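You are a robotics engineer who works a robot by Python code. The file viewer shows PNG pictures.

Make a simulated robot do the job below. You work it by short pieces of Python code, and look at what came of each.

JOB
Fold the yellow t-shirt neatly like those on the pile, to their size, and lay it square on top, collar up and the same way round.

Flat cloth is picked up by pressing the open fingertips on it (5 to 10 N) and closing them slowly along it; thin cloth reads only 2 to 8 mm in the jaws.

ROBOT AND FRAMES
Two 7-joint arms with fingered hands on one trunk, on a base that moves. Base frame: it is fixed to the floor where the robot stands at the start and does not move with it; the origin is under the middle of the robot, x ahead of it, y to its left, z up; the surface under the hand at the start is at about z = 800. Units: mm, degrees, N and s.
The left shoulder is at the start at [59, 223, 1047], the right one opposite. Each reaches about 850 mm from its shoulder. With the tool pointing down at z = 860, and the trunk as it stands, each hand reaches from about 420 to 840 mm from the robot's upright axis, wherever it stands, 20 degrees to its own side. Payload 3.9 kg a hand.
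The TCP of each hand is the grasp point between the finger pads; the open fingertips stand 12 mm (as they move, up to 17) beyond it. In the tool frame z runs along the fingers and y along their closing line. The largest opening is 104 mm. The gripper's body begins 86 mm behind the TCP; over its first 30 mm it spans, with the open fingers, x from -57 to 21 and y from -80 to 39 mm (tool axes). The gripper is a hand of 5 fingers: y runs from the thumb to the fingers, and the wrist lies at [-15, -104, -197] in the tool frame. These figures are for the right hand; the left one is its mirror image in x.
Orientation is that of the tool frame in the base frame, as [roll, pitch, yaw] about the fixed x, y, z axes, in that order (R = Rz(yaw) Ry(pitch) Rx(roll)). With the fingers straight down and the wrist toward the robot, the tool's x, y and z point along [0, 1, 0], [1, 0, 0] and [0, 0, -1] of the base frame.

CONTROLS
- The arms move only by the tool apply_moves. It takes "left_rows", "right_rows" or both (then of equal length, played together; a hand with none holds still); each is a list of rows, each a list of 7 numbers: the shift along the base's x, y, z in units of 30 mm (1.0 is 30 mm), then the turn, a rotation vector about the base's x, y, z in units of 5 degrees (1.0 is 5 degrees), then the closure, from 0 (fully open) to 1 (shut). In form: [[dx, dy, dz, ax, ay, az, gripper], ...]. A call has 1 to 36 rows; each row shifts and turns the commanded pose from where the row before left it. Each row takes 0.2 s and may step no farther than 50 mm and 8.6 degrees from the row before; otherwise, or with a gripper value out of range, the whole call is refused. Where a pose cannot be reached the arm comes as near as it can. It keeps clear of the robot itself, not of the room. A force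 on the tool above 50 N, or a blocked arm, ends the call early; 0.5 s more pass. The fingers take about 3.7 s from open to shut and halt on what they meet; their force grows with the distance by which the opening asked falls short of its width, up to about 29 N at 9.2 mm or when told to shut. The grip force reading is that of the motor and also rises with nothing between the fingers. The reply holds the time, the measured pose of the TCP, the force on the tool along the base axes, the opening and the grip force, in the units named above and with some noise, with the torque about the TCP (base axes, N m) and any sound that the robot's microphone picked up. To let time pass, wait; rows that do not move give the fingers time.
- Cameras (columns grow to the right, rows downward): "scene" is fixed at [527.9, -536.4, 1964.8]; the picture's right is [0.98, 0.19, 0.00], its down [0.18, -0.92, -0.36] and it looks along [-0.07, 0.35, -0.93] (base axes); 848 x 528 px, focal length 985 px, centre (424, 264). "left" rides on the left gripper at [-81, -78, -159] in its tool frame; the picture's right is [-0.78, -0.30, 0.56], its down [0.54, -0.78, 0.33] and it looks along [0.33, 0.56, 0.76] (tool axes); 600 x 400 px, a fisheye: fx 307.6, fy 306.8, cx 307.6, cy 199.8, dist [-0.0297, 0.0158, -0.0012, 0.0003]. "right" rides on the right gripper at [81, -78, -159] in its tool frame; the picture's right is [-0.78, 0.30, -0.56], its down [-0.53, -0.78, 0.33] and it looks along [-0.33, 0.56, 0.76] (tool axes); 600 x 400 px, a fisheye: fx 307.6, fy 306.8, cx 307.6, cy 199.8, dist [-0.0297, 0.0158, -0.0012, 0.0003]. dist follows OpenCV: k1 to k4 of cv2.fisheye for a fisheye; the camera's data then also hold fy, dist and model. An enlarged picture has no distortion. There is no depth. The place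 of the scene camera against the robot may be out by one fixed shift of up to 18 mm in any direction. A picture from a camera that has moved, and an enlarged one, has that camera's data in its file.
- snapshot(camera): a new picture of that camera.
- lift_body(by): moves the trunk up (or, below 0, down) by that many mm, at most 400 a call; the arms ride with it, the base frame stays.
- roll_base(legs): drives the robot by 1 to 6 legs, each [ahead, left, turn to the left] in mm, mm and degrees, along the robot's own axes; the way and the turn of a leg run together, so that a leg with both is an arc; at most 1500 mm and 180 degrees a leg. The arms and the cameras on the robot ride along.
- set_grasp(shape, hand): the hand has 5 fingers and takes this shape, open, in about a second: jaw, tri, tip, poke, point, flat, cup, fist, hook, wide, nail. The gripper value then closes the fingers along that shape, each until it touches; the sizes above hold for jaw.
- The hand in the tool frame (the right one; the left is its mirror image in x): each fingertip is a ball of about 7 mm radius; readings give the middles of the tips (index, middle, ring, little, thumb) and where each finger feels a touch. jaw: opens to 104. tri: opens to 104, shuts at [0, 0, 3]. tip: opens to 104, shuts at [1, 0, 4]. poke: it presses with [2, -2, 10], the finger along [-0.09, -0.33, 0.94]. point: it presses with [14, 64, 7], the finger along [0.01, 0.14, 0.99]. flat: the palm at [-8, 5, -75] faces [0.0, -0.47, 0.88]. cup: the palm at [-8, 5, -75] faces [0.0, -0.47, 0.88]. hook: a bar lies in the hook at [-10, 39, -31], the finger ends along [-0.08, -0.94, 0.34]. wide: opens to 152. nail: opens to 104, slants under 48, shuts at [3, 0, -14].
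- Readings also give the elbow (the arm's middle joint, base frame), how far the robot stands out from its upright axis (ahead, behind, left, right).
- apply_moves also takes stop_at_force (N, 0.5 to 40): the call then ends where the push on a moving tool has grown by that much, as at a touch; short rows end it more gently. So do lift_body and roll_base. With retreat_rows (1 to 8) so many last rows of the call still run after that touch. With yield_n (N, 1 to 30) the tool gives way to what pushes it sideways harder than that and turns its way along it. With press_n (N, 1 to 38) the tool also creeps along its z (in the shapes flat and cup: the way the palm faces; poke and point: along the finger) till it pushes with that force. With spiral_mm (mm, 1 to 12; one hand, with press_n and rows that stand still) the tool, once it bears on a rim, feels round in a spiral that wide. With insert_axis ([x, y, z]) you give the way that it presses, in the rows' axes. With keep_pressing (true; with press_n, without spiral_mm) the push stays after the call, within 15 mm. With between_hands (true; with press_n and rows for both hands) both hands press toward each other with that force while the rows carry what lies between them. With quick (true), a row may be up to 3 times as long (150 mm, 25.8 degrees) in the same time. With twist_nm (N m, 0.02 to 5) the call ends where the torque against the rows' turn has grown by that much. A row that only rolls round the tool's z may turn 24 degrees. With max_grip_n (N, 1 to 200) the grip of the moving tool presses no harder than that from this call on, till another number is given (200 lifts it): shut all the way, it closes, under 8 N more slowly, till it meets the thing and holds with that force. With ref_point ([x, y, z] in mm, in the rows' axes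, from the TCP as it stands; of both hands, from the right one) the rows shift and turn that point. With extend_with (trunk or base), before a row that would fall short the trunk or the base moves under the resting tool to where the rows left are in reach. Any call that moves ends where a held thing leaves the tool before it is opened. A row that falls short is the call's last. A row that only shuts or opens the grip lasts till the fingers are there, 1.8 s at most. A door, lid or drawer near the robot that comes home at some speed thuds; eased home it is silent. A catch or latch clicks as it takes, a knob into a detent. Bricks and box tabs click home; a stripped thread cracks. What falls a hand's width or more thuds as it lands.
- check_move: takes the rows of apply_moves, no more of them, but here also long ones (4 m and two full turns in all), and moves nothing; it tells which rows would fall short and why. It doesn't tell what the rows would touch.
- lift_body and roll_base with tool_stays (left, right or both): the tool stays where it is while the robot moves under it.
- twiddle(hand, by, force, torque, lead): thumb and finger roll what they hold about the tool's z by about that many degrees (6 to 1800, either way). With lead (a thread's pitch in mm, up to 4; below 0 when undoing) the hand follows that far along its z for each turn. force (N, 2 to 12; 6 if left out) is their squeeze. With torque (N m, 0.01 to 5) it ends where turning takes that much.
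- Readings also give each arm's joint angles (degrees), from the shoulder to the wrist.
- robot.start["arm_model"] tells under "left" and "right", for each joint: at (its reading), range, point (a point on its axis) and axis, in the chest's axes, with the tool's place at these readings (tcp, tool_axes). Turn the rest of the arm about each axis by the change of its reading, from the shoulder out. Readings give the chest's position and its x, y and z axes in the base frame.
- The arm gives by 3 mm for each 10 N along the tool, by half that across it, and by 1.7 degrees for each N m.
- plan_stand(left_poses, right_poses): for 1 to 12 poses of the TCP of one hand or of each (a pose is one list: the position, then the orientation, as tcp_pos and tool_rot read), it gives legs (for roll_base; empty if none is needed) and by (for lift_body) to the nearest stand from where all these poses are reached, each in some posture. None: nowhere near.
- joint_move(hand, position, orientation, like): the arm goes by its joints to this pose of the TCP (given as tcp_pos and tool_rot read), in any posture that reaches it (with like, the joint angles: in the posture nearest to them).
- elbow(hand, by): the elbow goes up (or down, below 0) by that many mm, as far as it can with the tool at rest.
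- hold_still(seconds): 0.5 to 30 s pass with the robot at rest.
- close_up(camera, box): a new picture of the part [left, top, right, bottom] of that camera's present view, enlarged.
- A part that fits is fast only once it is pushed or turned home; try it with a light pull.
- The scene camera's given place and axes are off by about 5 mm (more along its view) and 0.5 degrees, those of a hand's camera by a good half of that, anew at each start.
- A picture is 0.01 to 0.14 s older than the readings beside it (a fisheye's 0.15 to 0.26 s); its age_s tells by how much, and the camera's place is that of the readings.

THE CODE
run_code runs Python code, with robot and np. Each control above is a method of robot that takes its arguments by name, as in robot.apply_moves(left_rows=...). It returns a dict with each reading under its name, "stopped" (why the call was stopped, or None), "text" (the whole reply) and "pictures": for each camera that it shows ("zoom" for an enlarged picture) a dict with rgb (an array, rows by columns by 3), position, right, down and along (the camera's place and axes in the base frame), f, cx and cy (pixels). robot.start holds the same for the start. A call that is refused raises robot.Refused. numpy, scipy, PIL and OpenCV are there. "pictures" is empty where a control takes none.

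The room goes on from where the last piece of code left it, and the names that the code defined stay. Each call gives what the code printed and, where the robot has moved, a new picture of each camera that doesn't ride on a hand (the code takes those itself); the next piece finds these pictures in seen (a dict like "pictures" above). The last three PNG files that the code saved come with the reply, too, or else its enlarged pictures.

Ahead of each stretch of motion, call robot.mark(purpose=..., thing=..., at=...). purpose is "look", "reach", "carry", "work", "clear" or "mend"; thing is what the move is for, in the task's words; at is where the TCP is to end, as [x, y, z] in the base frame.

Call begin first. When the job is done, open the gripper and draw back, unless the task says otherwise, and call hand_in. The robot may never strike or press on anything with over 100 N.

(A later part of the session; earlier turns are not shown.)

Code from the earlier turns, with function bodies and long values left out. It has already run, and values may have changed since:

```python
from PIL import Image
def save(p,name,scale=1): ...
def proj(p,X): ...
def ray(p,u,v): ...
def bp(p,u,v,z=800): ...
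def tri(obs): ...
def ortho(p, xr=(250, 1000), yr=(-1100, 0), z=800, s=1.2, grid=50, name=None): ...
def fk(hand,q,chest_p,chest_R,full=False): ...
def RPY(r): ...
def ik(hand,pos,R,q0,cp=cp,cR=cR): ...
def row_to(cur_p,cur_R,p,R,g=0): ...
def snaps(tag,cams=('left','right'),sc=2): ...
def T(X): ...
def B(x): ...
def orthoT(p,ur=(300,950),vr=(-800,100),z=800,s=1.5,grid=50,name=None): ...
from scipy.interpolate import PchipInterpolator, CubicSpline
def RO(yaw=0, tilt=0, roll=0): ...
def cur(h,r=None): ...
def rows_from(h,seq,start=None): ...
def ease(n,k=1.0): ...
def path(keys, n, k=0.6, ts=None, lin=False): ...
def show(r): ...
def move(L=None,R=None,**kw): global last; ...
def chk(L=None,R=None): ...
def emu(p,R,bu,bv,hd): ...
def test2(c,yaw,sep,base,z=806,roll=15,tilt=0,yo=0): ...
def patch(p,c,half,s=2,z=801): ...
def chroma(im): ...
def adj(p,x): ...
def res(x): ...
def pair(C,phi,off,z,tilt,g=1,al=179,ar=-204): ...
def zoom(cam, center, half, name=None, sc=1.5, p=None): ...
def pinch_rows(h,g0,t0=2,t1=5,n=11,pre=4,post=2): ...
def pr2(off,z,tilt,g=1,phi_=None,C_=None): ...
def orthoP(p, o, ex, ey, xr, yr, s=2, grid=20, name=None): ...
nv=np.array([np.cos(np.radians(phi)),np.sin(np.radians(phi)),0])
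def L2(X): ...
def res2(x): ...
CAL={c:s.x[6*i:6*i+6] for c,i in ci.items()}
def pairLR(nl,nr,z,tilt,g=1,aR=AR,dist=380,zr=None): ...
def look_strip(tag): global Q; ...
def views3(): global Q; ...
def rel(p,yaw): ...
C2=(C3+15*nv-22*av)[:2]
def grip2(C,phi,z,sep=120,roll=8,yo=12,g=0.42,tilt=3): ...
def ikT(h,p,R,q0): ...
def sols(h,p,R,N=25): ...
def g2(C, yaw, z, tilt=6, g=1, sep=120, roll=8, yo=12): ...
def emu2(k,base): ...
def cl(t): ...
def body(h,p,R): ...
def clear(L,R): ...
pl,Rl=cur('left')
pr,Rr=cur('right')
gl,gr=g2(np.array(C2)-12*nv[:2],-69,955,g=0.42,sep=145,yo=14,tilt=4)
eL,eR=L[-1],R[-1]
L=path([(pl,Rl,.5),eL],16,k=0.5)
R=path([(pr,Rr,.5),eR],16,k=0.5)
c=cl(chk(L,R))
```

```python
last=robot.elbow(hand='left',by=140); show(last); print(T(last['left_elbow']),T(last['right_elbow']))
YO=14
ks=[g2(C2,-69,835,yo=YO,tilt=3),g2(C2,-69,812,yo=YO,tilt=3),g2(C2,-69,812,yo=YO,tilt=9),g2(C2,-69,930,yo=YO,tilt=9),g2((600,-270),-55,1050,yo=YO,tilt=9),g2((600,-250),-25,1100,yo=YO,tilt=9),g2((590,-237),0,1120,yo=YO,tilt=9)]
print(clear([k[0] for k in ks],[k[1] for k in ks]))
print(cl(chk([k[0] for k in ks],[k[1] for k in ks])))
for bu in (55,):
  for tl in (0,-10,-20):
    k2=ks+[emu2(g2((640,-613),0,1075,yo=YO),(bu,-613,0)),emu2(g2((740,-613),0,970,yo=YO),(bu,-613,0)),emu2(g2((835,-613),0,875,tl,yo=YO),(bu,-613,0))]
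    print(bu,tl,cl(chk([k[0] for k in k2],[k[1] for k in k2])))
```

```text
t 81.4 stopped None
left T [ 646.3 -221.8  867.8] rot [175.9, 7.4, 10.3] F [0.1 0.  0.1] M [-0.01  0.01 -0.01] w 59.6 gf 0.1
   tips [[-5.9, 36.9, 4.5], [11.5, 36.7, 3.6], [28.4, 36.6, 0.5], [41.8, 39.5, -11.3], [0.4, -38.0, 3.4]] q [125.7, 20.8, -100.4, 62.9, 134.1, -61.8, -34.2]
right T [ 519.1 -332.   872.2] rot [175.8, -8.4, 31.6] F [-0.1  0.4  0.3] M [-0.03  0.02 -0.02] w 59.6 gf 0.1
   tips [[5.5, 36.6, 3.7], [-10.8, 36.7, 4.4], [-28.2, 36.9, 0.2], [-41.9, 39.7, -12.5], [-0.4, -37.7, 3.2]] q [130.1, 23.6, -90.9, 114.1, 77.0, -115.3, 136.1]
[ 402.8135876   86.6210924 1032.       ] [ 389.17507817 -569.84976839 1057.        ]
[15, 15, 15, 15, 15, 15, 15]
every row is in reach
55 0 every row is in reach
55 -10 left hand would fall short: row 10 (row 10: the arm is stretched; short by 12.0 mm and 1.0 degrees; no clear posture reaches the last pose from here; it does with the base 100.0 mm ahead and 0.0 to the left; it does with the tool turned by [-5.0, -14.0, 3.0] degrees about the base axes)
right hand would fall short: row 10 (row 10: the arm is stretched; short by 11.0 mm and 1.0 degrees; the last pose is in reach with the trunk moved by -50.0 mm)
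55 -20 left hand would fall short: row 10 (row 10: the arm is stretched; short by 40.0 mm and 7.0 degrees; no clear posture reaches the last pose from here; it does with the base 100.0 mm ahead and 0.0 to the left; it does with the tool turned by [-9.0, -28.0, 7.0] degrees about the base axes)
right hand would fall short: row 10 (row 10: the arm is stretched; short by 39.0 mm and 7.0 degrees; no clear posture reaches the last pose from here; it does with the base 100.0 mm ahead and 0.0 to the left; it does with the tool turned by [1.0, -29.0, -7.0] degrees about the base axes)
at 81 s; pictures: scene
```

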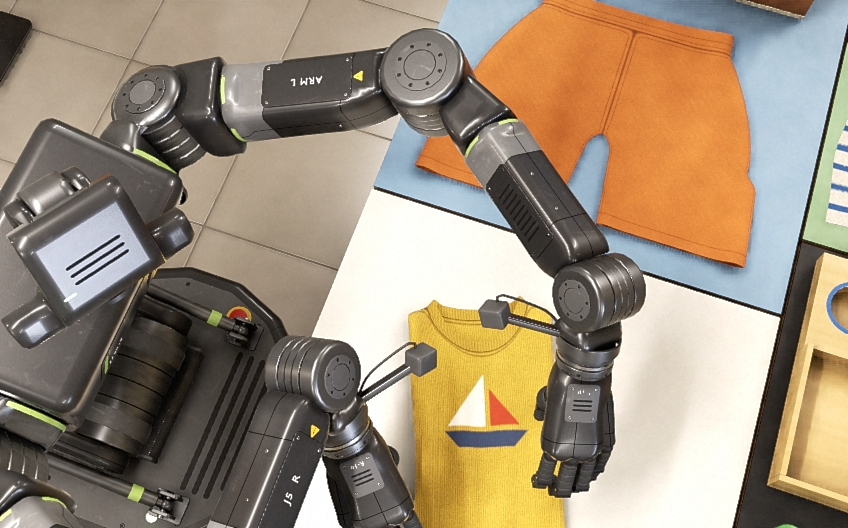

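```python
pl,Rl=cur('left'); pr,Rr=cur('right')
k1=g2(C2,-69,845,g=0.42,yo=YO,tilt=3,sep=126); k2=g2(C2,-69,823,g=0.42,yo=YO,tilt=3,sep=123)
L=path([(pl,Rl,.42),k1[0],k2[0]],9,ts=[0,.65,1]); R=path([(pr,Rr,.42),k1[1],k2[1]],9,ts=[0,.65,1])
print(clear(L,R)); c=cl(chk(L,R)); print(c)
if 'every' in c:
    move(L,R); print(T(last['left_elbow']),T(last['right_elbow']))
    last=robot.apply_moves(left_rows=[[0,0,0,0,0,0,.42]]*7,right_rows=[[0,0,0,0,0,0,.42]]*7,press_n=8); show(last); print(T(last['left_elbow']),T(last['right_elbow']))
    for h in ('left','right'):
        p,R_=cur(h); print(h,[L2(B(p+R_@np.array(t))).tolist() for t in last[h+'_fingertips']])
        print('   M in tool axes',(R_.T@T(last[h+'_torque'])).round(2),'F',(R_.T@T(last[h+'_contact_force'])).round(1))
    views3()
```

```text
[46, 37, 28, 22, 21, 21, 20, 19, 18]
every row is in reach
t 83.7 stopped None
left T [ 659.1 -252.7  823.5] rot [176.9, 8.8, -0.6] F [ 0.2  0.  -0.1] M [-0.02  0.03 -0.03] w 59.6 gf 0.0
   tips [[-5.9, 36.9, 4.5], [11.5, 36.7, 3.6], [28.4, 36.6, 0.5], [41.8, 39.5, -11.3], [0.4, -38.0, 3.4]] q [118.3, 9.5, -97.4, 44.6, 136.5, -71.7, -49.7]
right T [ 544.5 -296.6  823. ] rot [176.7, -8.8, 26.5] F [0.1 0.5 0.1] M [-0.07  0.01 -0.05] w 59.6 gf 0.0
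   tips [[5.5, 36.6, 3.7], [-10.8, 36.7, 4.4], [-28.2, 36.9, 0.2], [-41.9, 39.7, -12.5], [-0.4, -37.7, 3.2]] q [136.1, 13.6, -107.3, 105.5, 82.3, -101.3, 144.4]
  > left joints allow a turn about the tool's z of: [10.0, -120.0]
  > right joints allow a turn about the tool's z of: [40.0, -290.0]
[424.98337645  23.11124701 996.        ] [ 391.60754946 -515.96950221 1087.        ]
t 85.4 stopped None
left T [ 658.4 -253.4  815.7] rot [177.2, 8.6, -0.5] F [1.5 0.6 8.2] M [ 0.29  0.02 -0.07] w 59.2 gf 0.1
   tips [[-5.9, 36.9, 4.5], [11.5, 36.7, 3.6], [28.4, 36.6, 0.5], [41.8, 39.5, -11.3], [0.4, -38.0, 3.4]] q [117.5, 9.4, -97.4, 44.8, 135.7, -71.1, -49.8]
right T [ 546.5 -296.1  816.3] rot [176.9, -9.0, 26.5] F [-1.1 -0.4  8.8] M [ 0.07  0.14 -0.01] w 59.6 gf 0.1
   tips [[5.5, 36.6, 3.7], [-10.8, 36.7, 4.4], [-28.2, 36.9, 0.2], [-41.9, 39.7, -12.5], [-0.4, -37.7, 3.2]] q [135.1, 13.6, -107.7, 105.1, 81.4, -100.7, 144.5]
  > left_mean force: [1.09, 0.15, 4.95]
  > right_mean force: [-0.52, -0.1, 5.11]
  > left joints allow a turn about the tool's z of: [10.0, -120.0]
  > right joints allow a turn about the tool's z of: [40.0, -290.0]
[425.12427769  22.12122335 991.        ] [ 394.57762043 -515.54679851 1082.        ]
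left [[59.9, -57.6, 813.9], [76.7, -61.6, 812.2], [93.4, -65.7, 812.7], [107.4, -71.7, 822.5], [84.2, 13.5, 810.4]]
   M in tool axes [0.3  0.02 0.03] F [ 0.4 -0.  -8.4]
right [[-31.0, -55.5, 815.5], [-46.6, -59.1, 812.2], [-64.0, -63.0, 813.7], [-78.7, -68.4, 824.2], [-52.4, 15.8, 811.1]]
   M in tool axes [ 0.14 -0.08  0.03] F [ 0.3  0.2 -8.9]
at 85 s; pictures: scene, a.png, z1.png, z2.png
```

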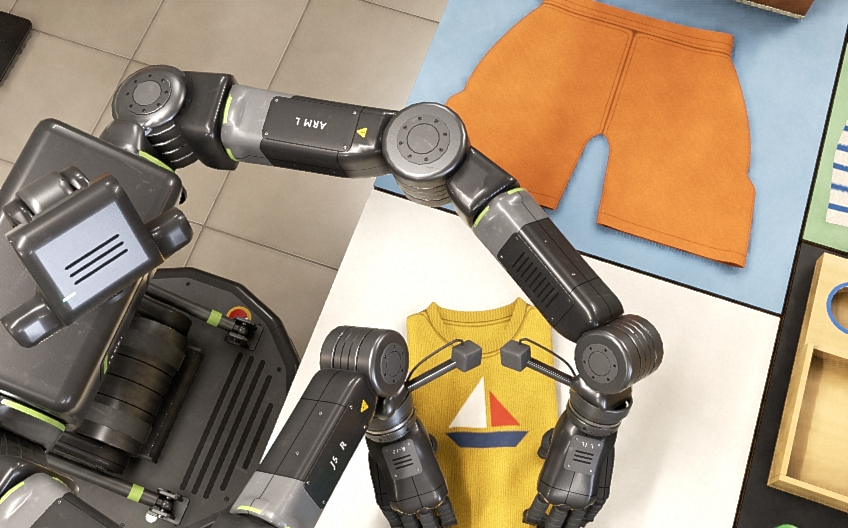

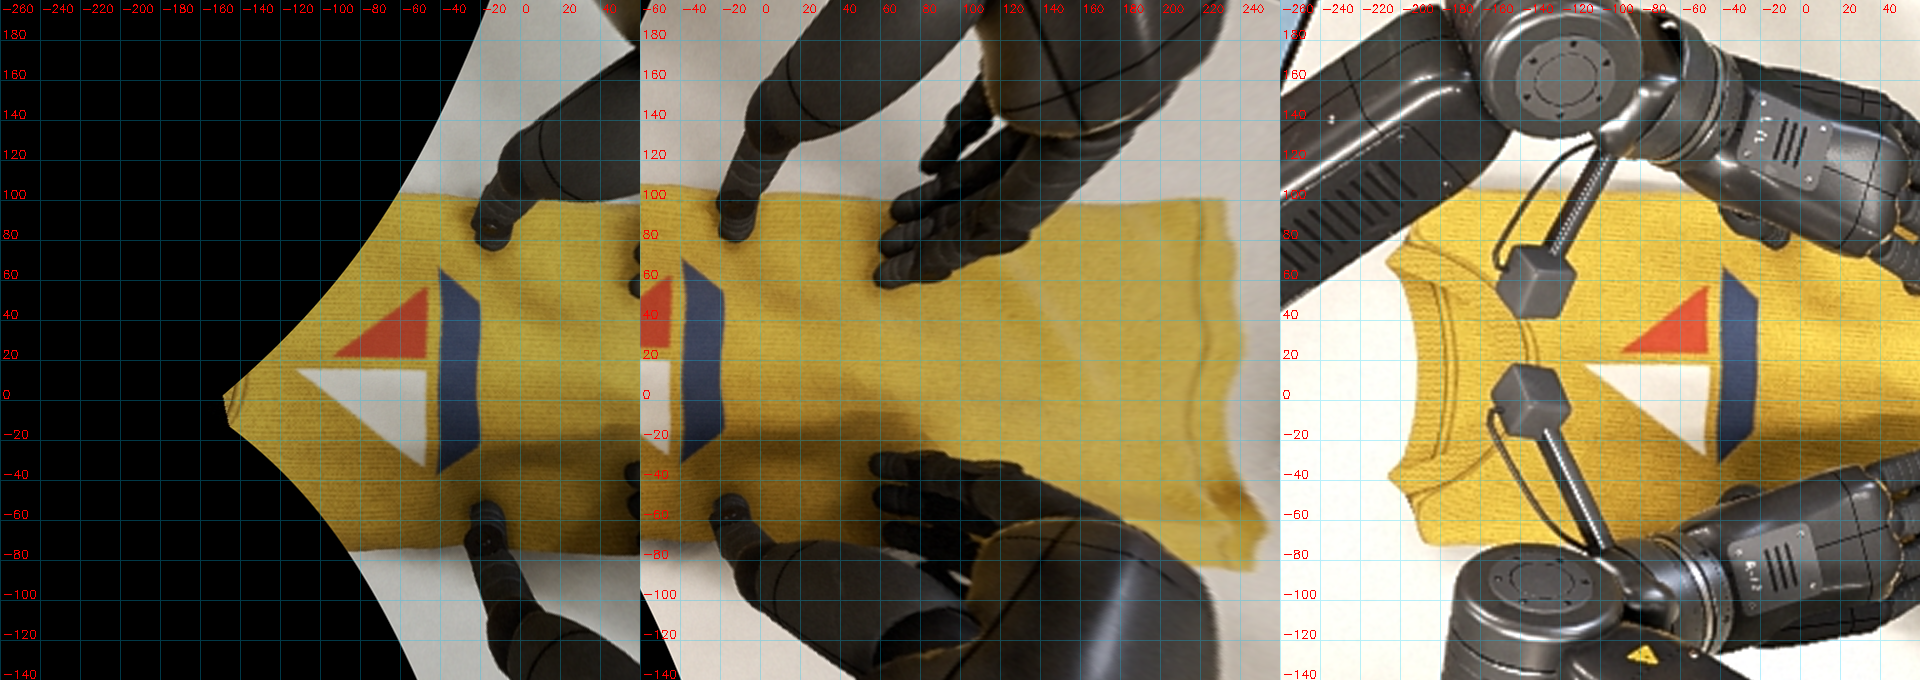

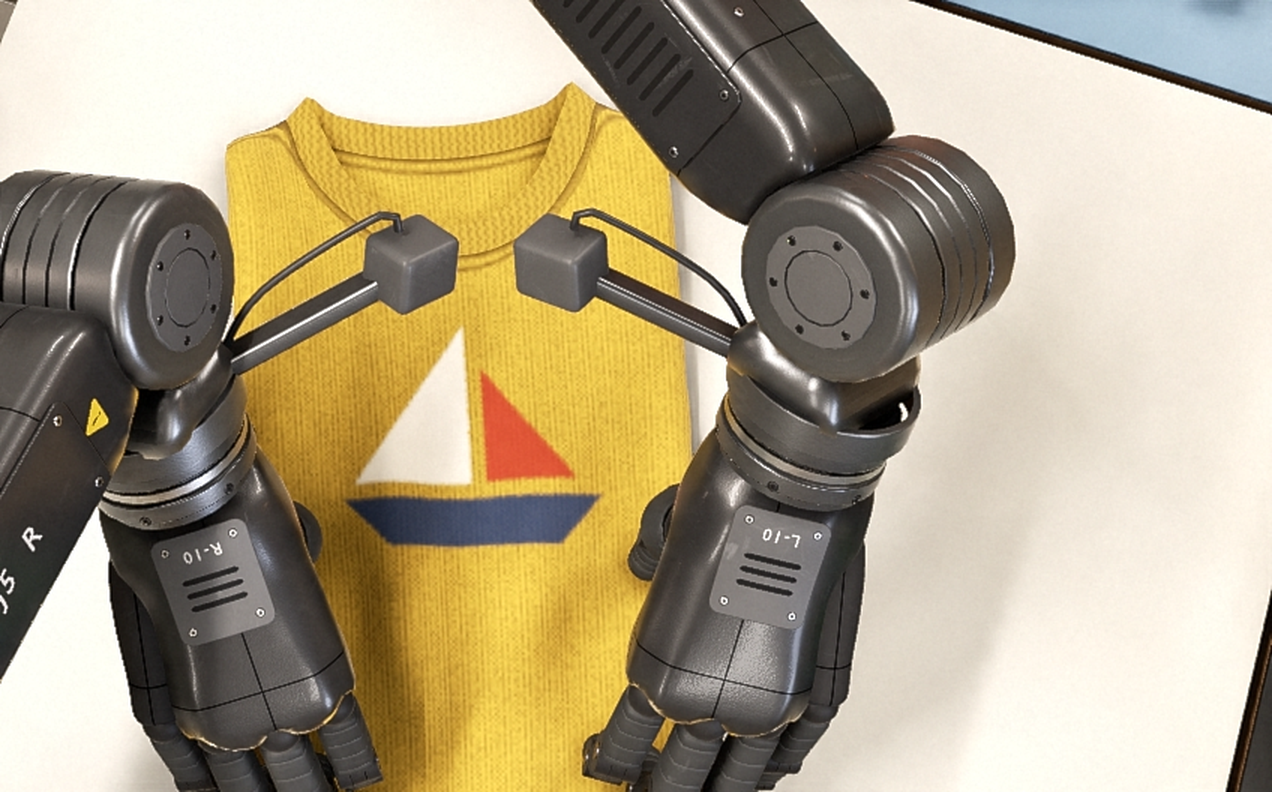

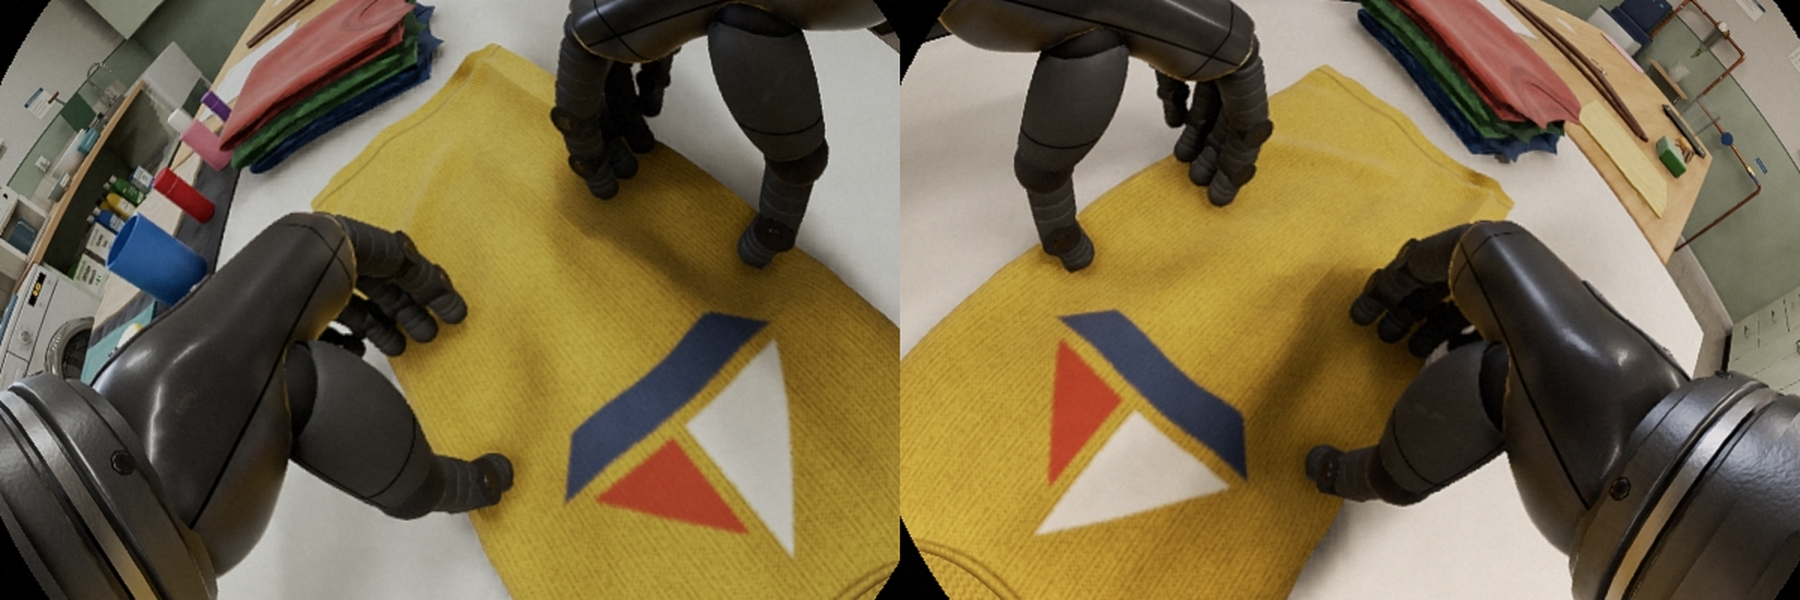

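```python
robot.mark(purpose="work",thing="yellow t-shirt",at=B(cur('left')[0]).tolist())
def pinch2(h,g0,d0,dt,n=14):
    ax=B(cur(h)[1][:,0])
    return [[0,0,0]+(-ax*d0/5).tolist()+[g0]]+pinch_rows(h,g0,0,dt,n=n,pre=2,post=3)
last=robot.apply_moves(left_rows=pinch2('left',.42,-1.0,5.5),right_rows=pinch2('right',.42,-0.6,5.5),press_n=9); show(last)
views3()
a=zoom('left',cur('right')[0],70); b=zoom('right',cur('left')[0],70)
Image.fromarray(np.hstack([a['rgb'],b['rgb']])).resize((1600,800),Image.LANCZOS).save('a.png')
```

```text
t 89.9 stopped None
left T [ 657.  -254.6  813.5] rot [171.8, 8.5, -0.9] F [-0.9 -1.   9.9] M [-0.1  -0.07 -0.12] w 10.7 gf 29.5
   tips [[-1.2, 15.2, 3.8], [10.9, 11.8, 3.3], [27.1, 8.0, 1.0], [43.6, 9.7, -12.2], [-0.3, -2.9, -0.7]] q [115.3, 13.0, -94.5, 49.3, 136.4, -67.1, -50.9]
right T [ 547.3 -296.1  814.2] rot [171.5, -9.0, 26.8] F [ 1.5 -0.4  9. ] M [-0.19  0.07 -0.03] w 14.1 gf 29.2
   tips [[3.5, 16.5, 4.5], [-11.1, 15.5, 2.1], [-26.6, 11.7, -0.4], [-42.8, 12.4, -11.8], [1.1, -0.2, -2.5]] q [135.2, 10.4, -109.6, 105.0, 79.5, -103.5, 146.9]
  > left_mean force: [-0.24, -1.14, 9.83]
  > right_mean force: [0.41, -0.44, 9.4]
  > left joints allow a turn about the tool's z of: [20.0, -120.0]
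  > right joints allow a turn about the tool's z of: [40.0, -110.0]
at 90 s; pictures: scene, z1.png, z2.png, a.png
```

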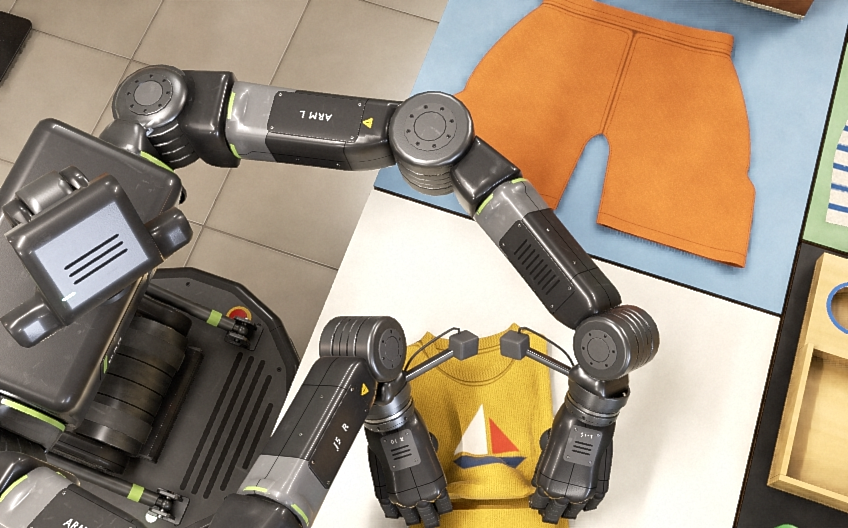

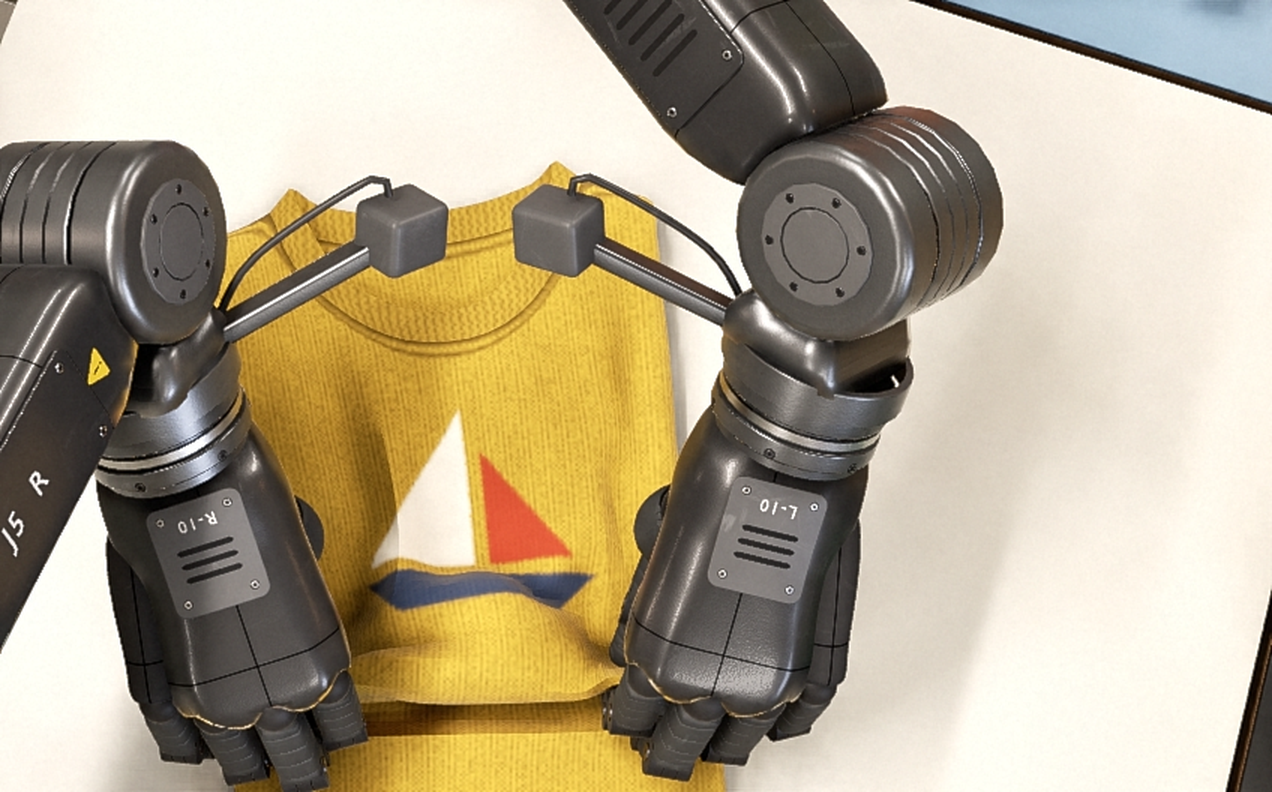

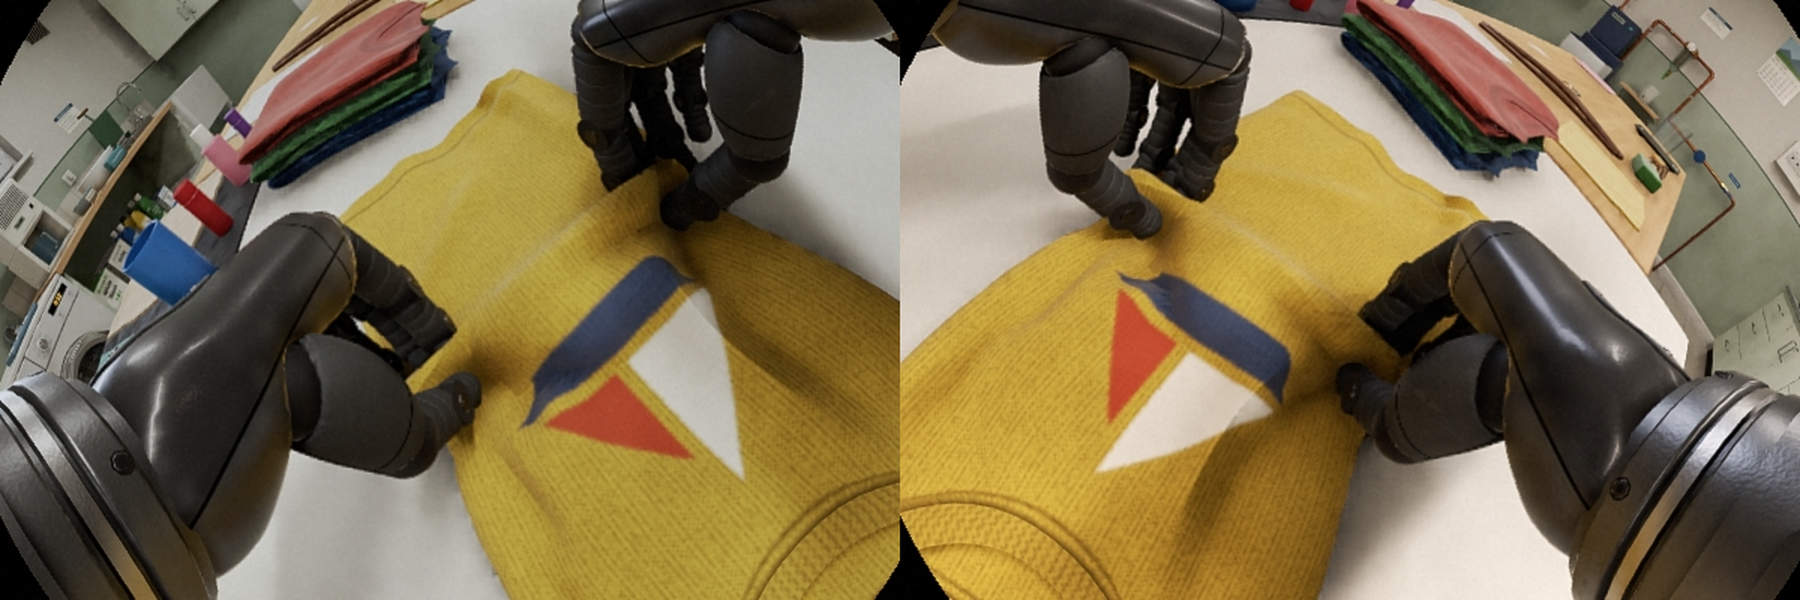

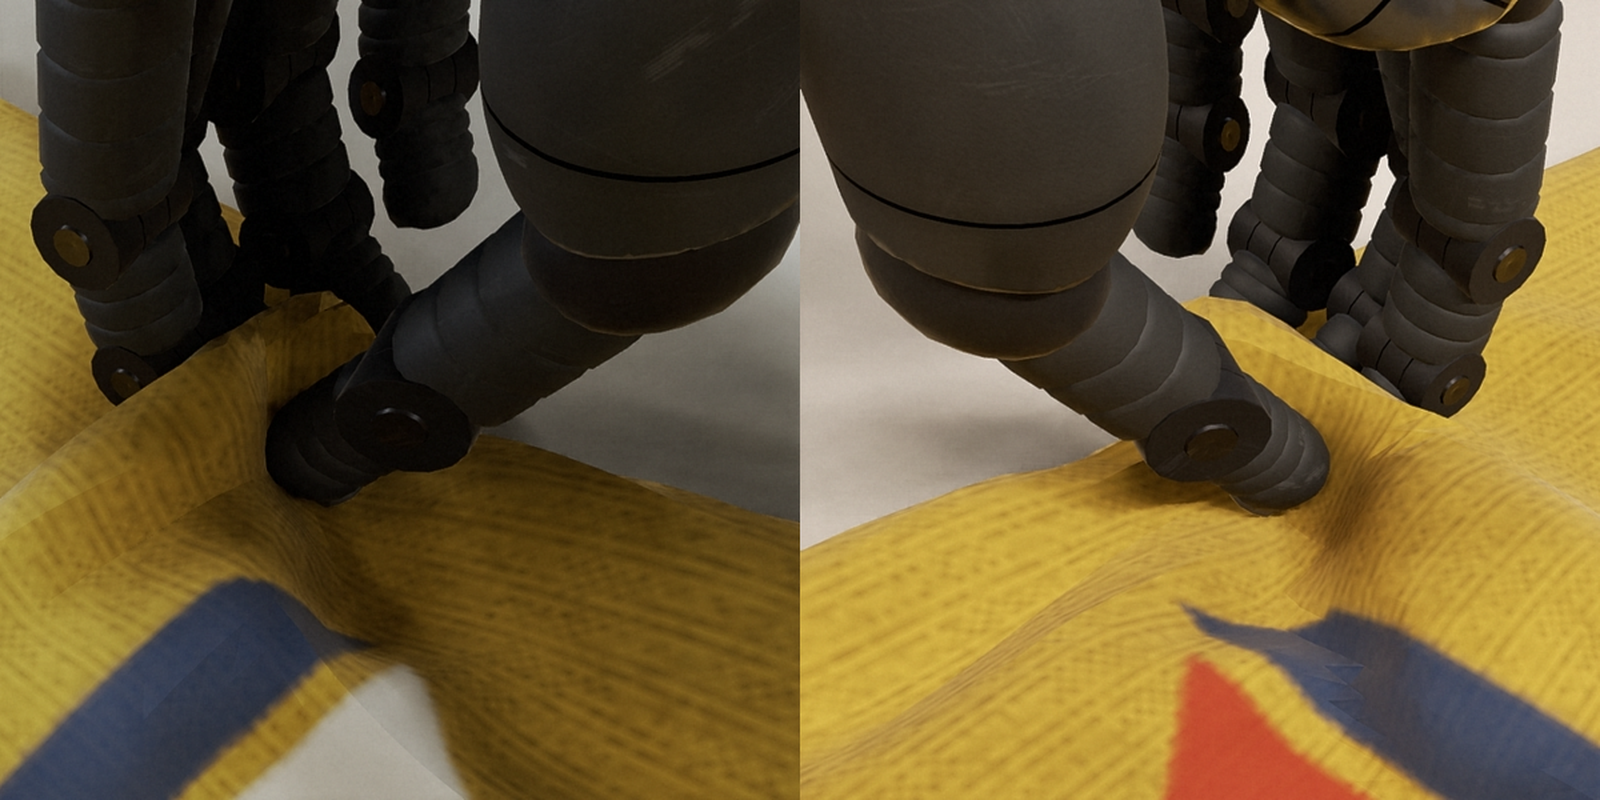

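```python
pl,Rl=cur('left'); pr,Rr=cur('right')
Cm=((pl+pr)/2)[:2]; print(Cm,np.linalg.norm(pl-pr))
SEP=121
k1=g2(Cm,-69,900,yo=YO,tilt=9,sep=SEP); k2=g2(Cm,-69,1030,yo=YO,tilt=16,sep=SEP)
L=path([(pl,Rl,1),k1[0],k2[0]],16); R=path([(pr,Rr,1),k1[1],k2[1]],16)
print(clear(L,R)); c=cl(chk(L,R)); print(c)
if 'every' in c:
    robot.mark(purpose="carry",thing="yellow t-shirt",at=B(k2[0][0]).tolist())
    move(L,R); print(T(last['left_elbow']),T(last['right_elbow'])); views3()
```

```text
[ 602.15483098 -275.35265483] 117.35088410404076
[18, 18, 18, 18, 18, 17, 16, 16, 16, 16, 16, 16, 16, 16, 16, 16]
every row is in reach
t 94.4 stopped None
left T [ 658.5 -252.8 1024.7] rot [165.0, 6.1, -1.9] F [ 0.2  0.  -0.3] M [-0.02  0.03 -0.06] w 3.0 gf 29.1
   tips [[-6.8, 14.5, 5.9], [12.7, 10.1, 3.9], [28.0, 3.2, -0.2], [41.1, 4.5, -11.9], [-3.8, -2.8, -0.1]] q [131.0, 3.8, -84.5, 24.8, 139.6, -86.4, -49.8]
right T [ 546.1 -296.7 1025.3] rot [164.4, -5.2, 27.8] F [ 0.   0.4 -0.2] M [-0.03 -0.01  0.  ] w 12.6 gf 29.0
   tips [[3.5, 16.5, 4.5], [-11.4, 14.3, 4.1], [-27.0, 10.0, 0.2], [-42.5, 12.4, -12.0], [1.1, -0.2, -2.5]] q [156.1, 6.6, -103.4, 86.5, 90.0, -114.9, 119.8]
  > left joints allow a turn about the tool's z of: [0.0, -100.0]
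  > right joints allow a turn about the tool's z of: [50.0, -200.0]
[ 405.30894439   -8.98106863 1070.        ] [ 327.28201694 -475.63061443 1182.        ]
at 95 s; pictures: scene, a.png, z1.png, z2.png
```

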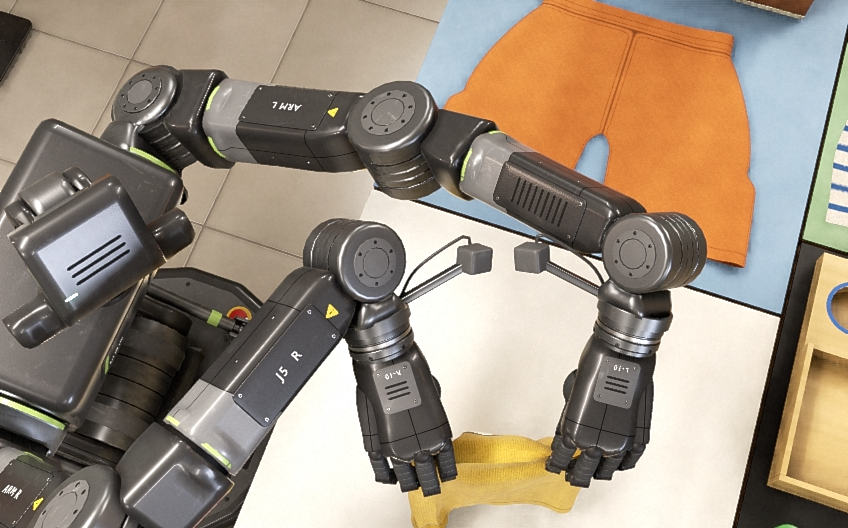

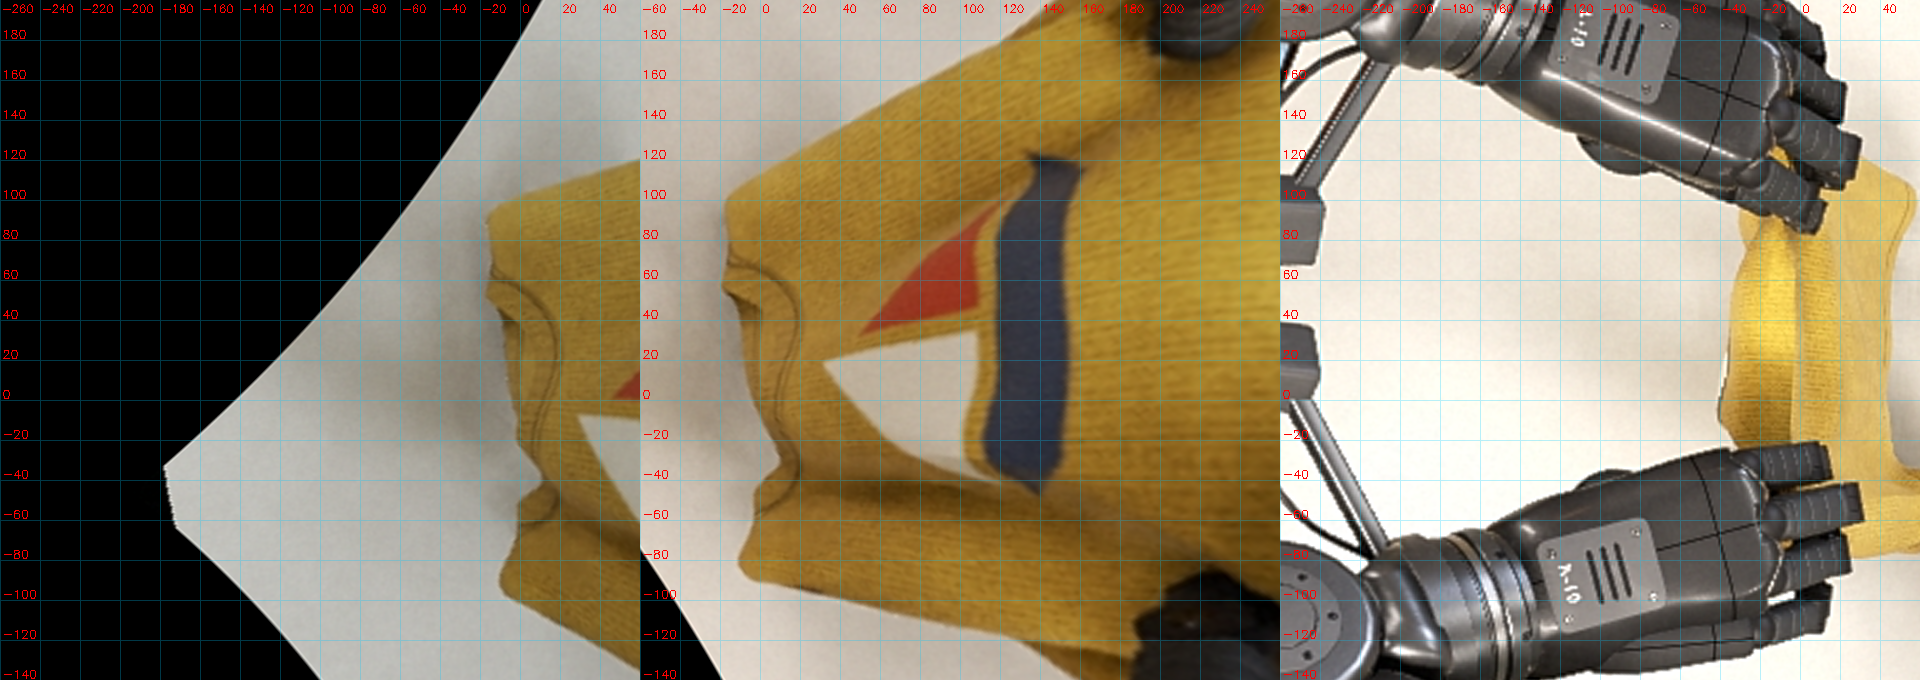

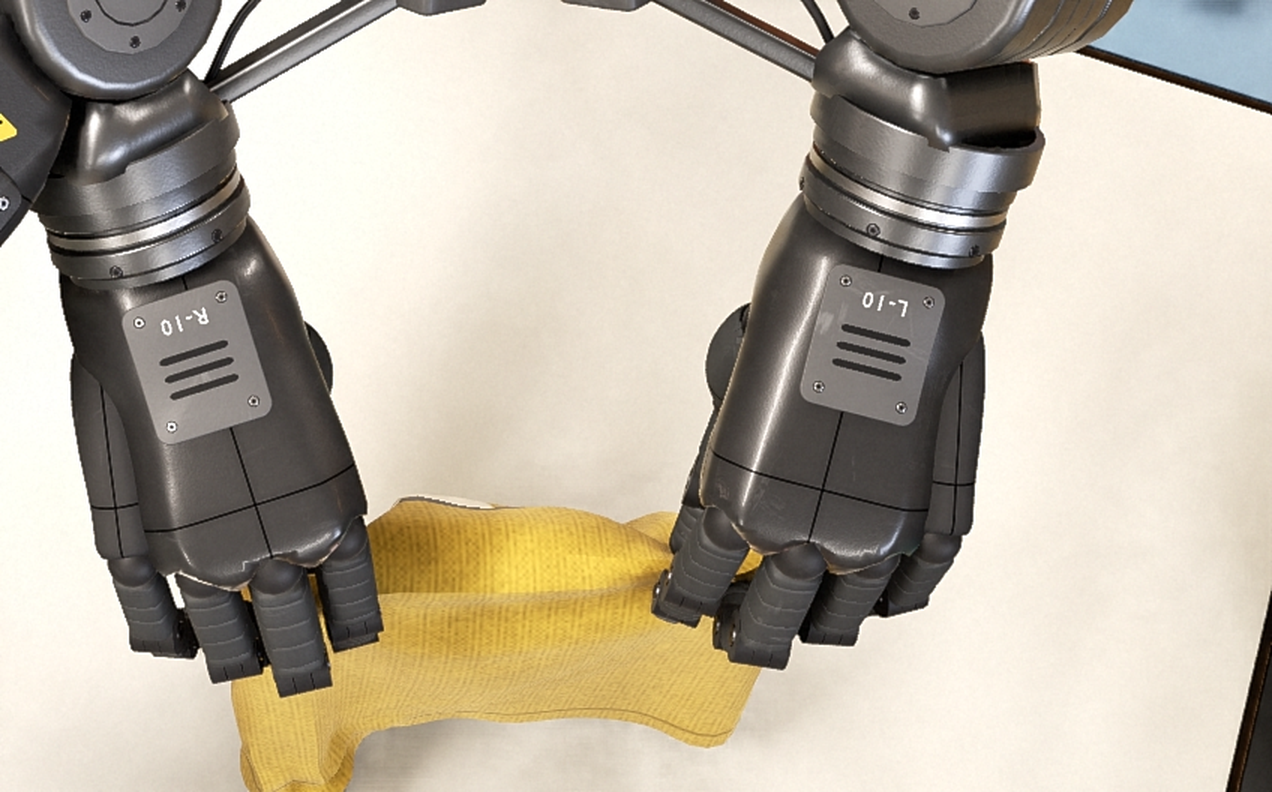

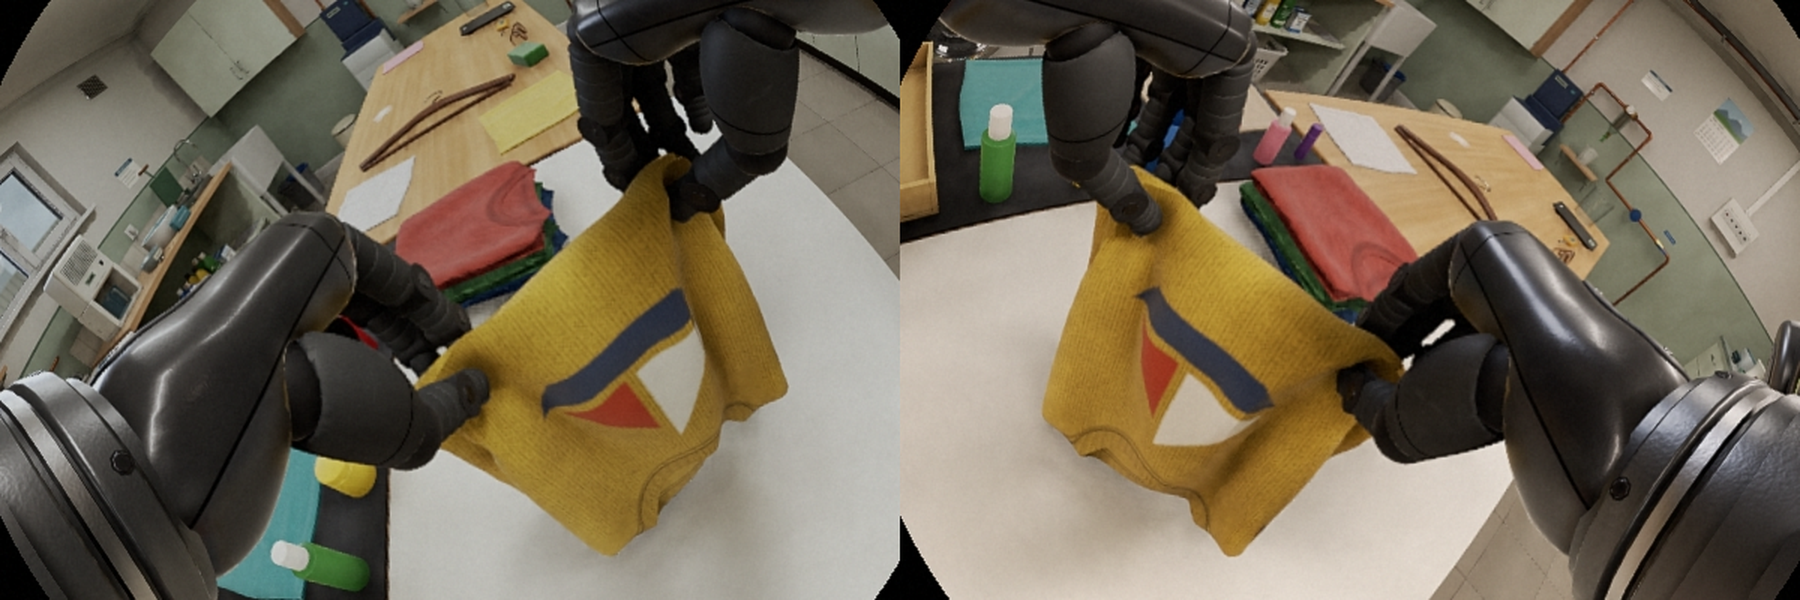

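```python
for nm,a,b in (('shoulderL',(612,555),(1045-900,415)),('shoulderR',(787,394),(1236-900,556)),('boat_top',(683,434),(1154-900,445))):
    X,e=tri([(Q['left'],a[0]/1.5,a[1]/1.5),(Q['right'],b[0]/1.5,b[1]/1.5)]); print(nm,L2(X),e)
pl,Rl=cur('left'); pr,Rr=cur('right')
def pairpath(keys,n,k=0.6,ts=None):
    # keys: (u,v,yaw,z,tilt,sep)
    K=np.array(keys,float); ts=np.linspace(0,1,len(K)) if ts is None else ts
    S_=PchipInterpolator(ts,K)(np.clip(ease(n,k),0,1))
    o=[g2(s[:2],s[2],s[3],tilt=s[4],sep=s[5],yo=YO) for s in S_]
    return [x[0] for x in o],[x[1] for x in o]
L,R=pairpath([(Cm[0],Cm[1],-69,1025,16,121),(585,-262,-42,1075,16,123),(560,-245,0,1110,16,124)],18)
print(clear(L,R),max(np.linalg.norm(r[3:6])*5 for r in rows_from('left',L))); c=cl(chk(L,R)); print(c)
if 'every' in c:
    robot.mark(purpose="carry",thing="yellow t-shirt",at=B([830,-553,875]).tolist())
    move(L,R); print(T(last['left_elbow']),T(last['right_elbow']),last['stands out'])
    P9=snaps('9')
```

```text
shoulderL [ 84.8  28.3 852.6] [0.0, 0.0]
shoulderR [-80.5  18.5 834.9] [2.0, 2.0]
boat_top [  8.5  20.4 931.2] [0.1, 0.1]
[16, 17, 17, 17, 17, 18, 18, 18, 18, 18, 19, 19, 19, 19, 19, 19, 19, 19] 5.575200253142498
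every row is in reach
t 99.9 stopped None
left T [ 560.  -183.5 1110.2] rot [164.1, 5.2, 66.6] F [ 0.1 -0.4 -0.3] M [ 0.02 -0.02  0.01] w 1.5 gf 29.4
   tips [[-7.4, 13.8, 5.5], [10.7, 11.6, 5.1], [28.0, 3.2, -0.2], [41.3, 3.7, -12.0], [-2.6, -3.2, 0.9]] q [156.8, 31.3, -92.6, 92.8, 94.2, -72.4, 55.0]
right T [ 560.  -307.2 1109.9] rot [164.3, -5.7, 97.1] F [ 0.1  0.4 -0.3] M [-0.05  0.02 -0.07] w 5.5 gf 29.2
   tips [[13.2, 17.0, 5.1], [-11.0, 10.8, 3.6], [-27.0, 6.5, -0.2], [-43.2, 7.4, -12.2], [9.8, -0.4, -0.3]] q [149.3, 34.3, -82.1, 93.9, 89.2, -79.1, 53.3]
  > left joints allow a turn about the tool's z of: [120.0, -110.0]
  > right joints allow a turn about the tool's z of: [110.0, -120.0]
[ 296.91820656  142.25532894 1160.        ] [ 314.33369368 -625.954734   1130.        ] [610.0, 450.0, 440.0, 460.0]
at 101 s; pictures: scene, left_9.png, right_9.png
```

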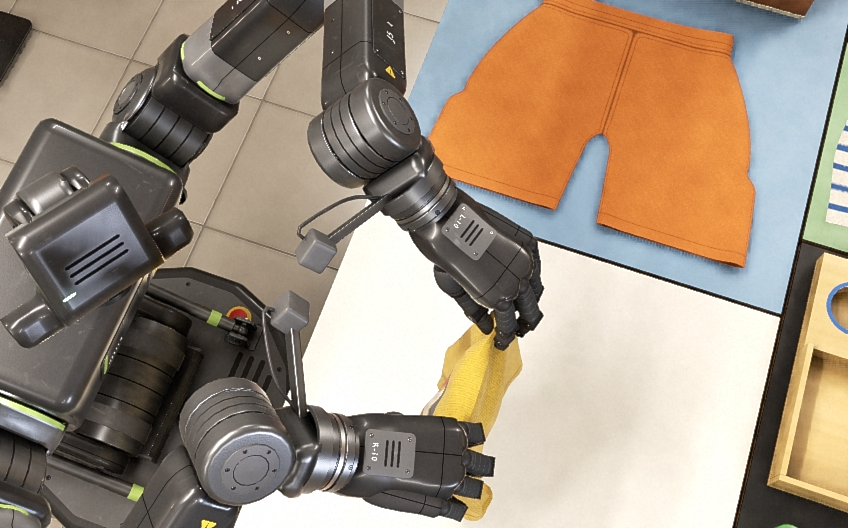

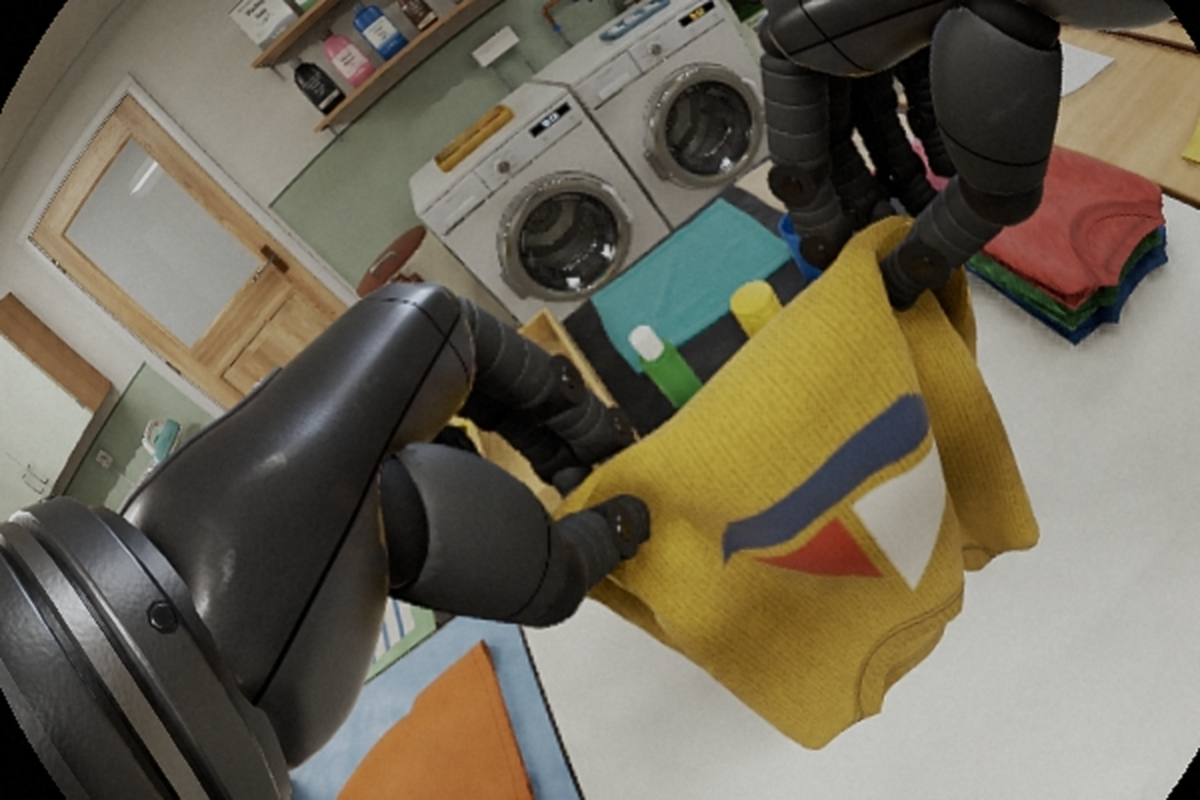

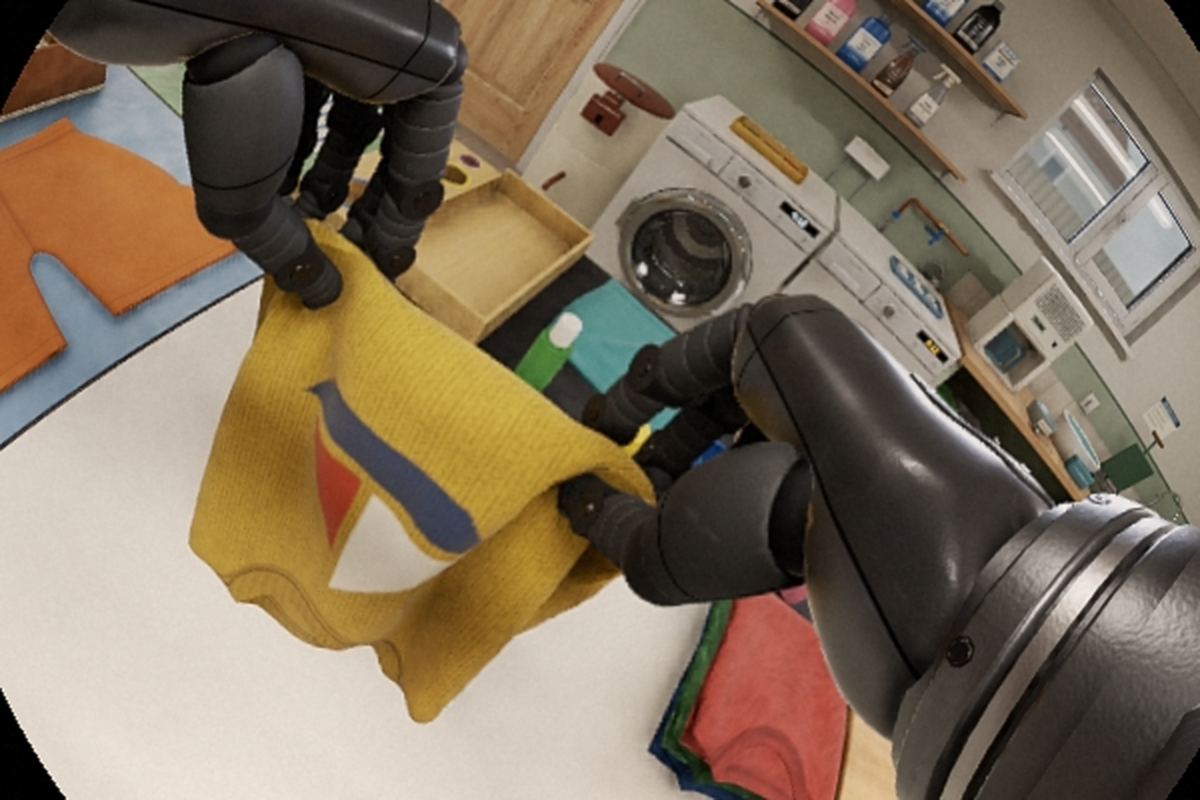

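```python
z=robot.close_up(camera='scene',box=[380,290,600,528])['pictures']['zoom']; save(z,'z1.png',1.8)
zl=adj(robot.close_up(camera='left',box=[280,90,540,390])['pictures']['zoom'],CAL['left']); zr=adj(robot.close_up(camera='right',box=[80,90,340,390])['pictures']['zoom'],CAL['right'])
Image.fromarray(np.hstack([zl['rgb'],zr['rgb']])).resize((1920,960),Image.LANCZOS).save('z2.png')
```

```text
at 101 s; pictures: z1.png, z2.png
```

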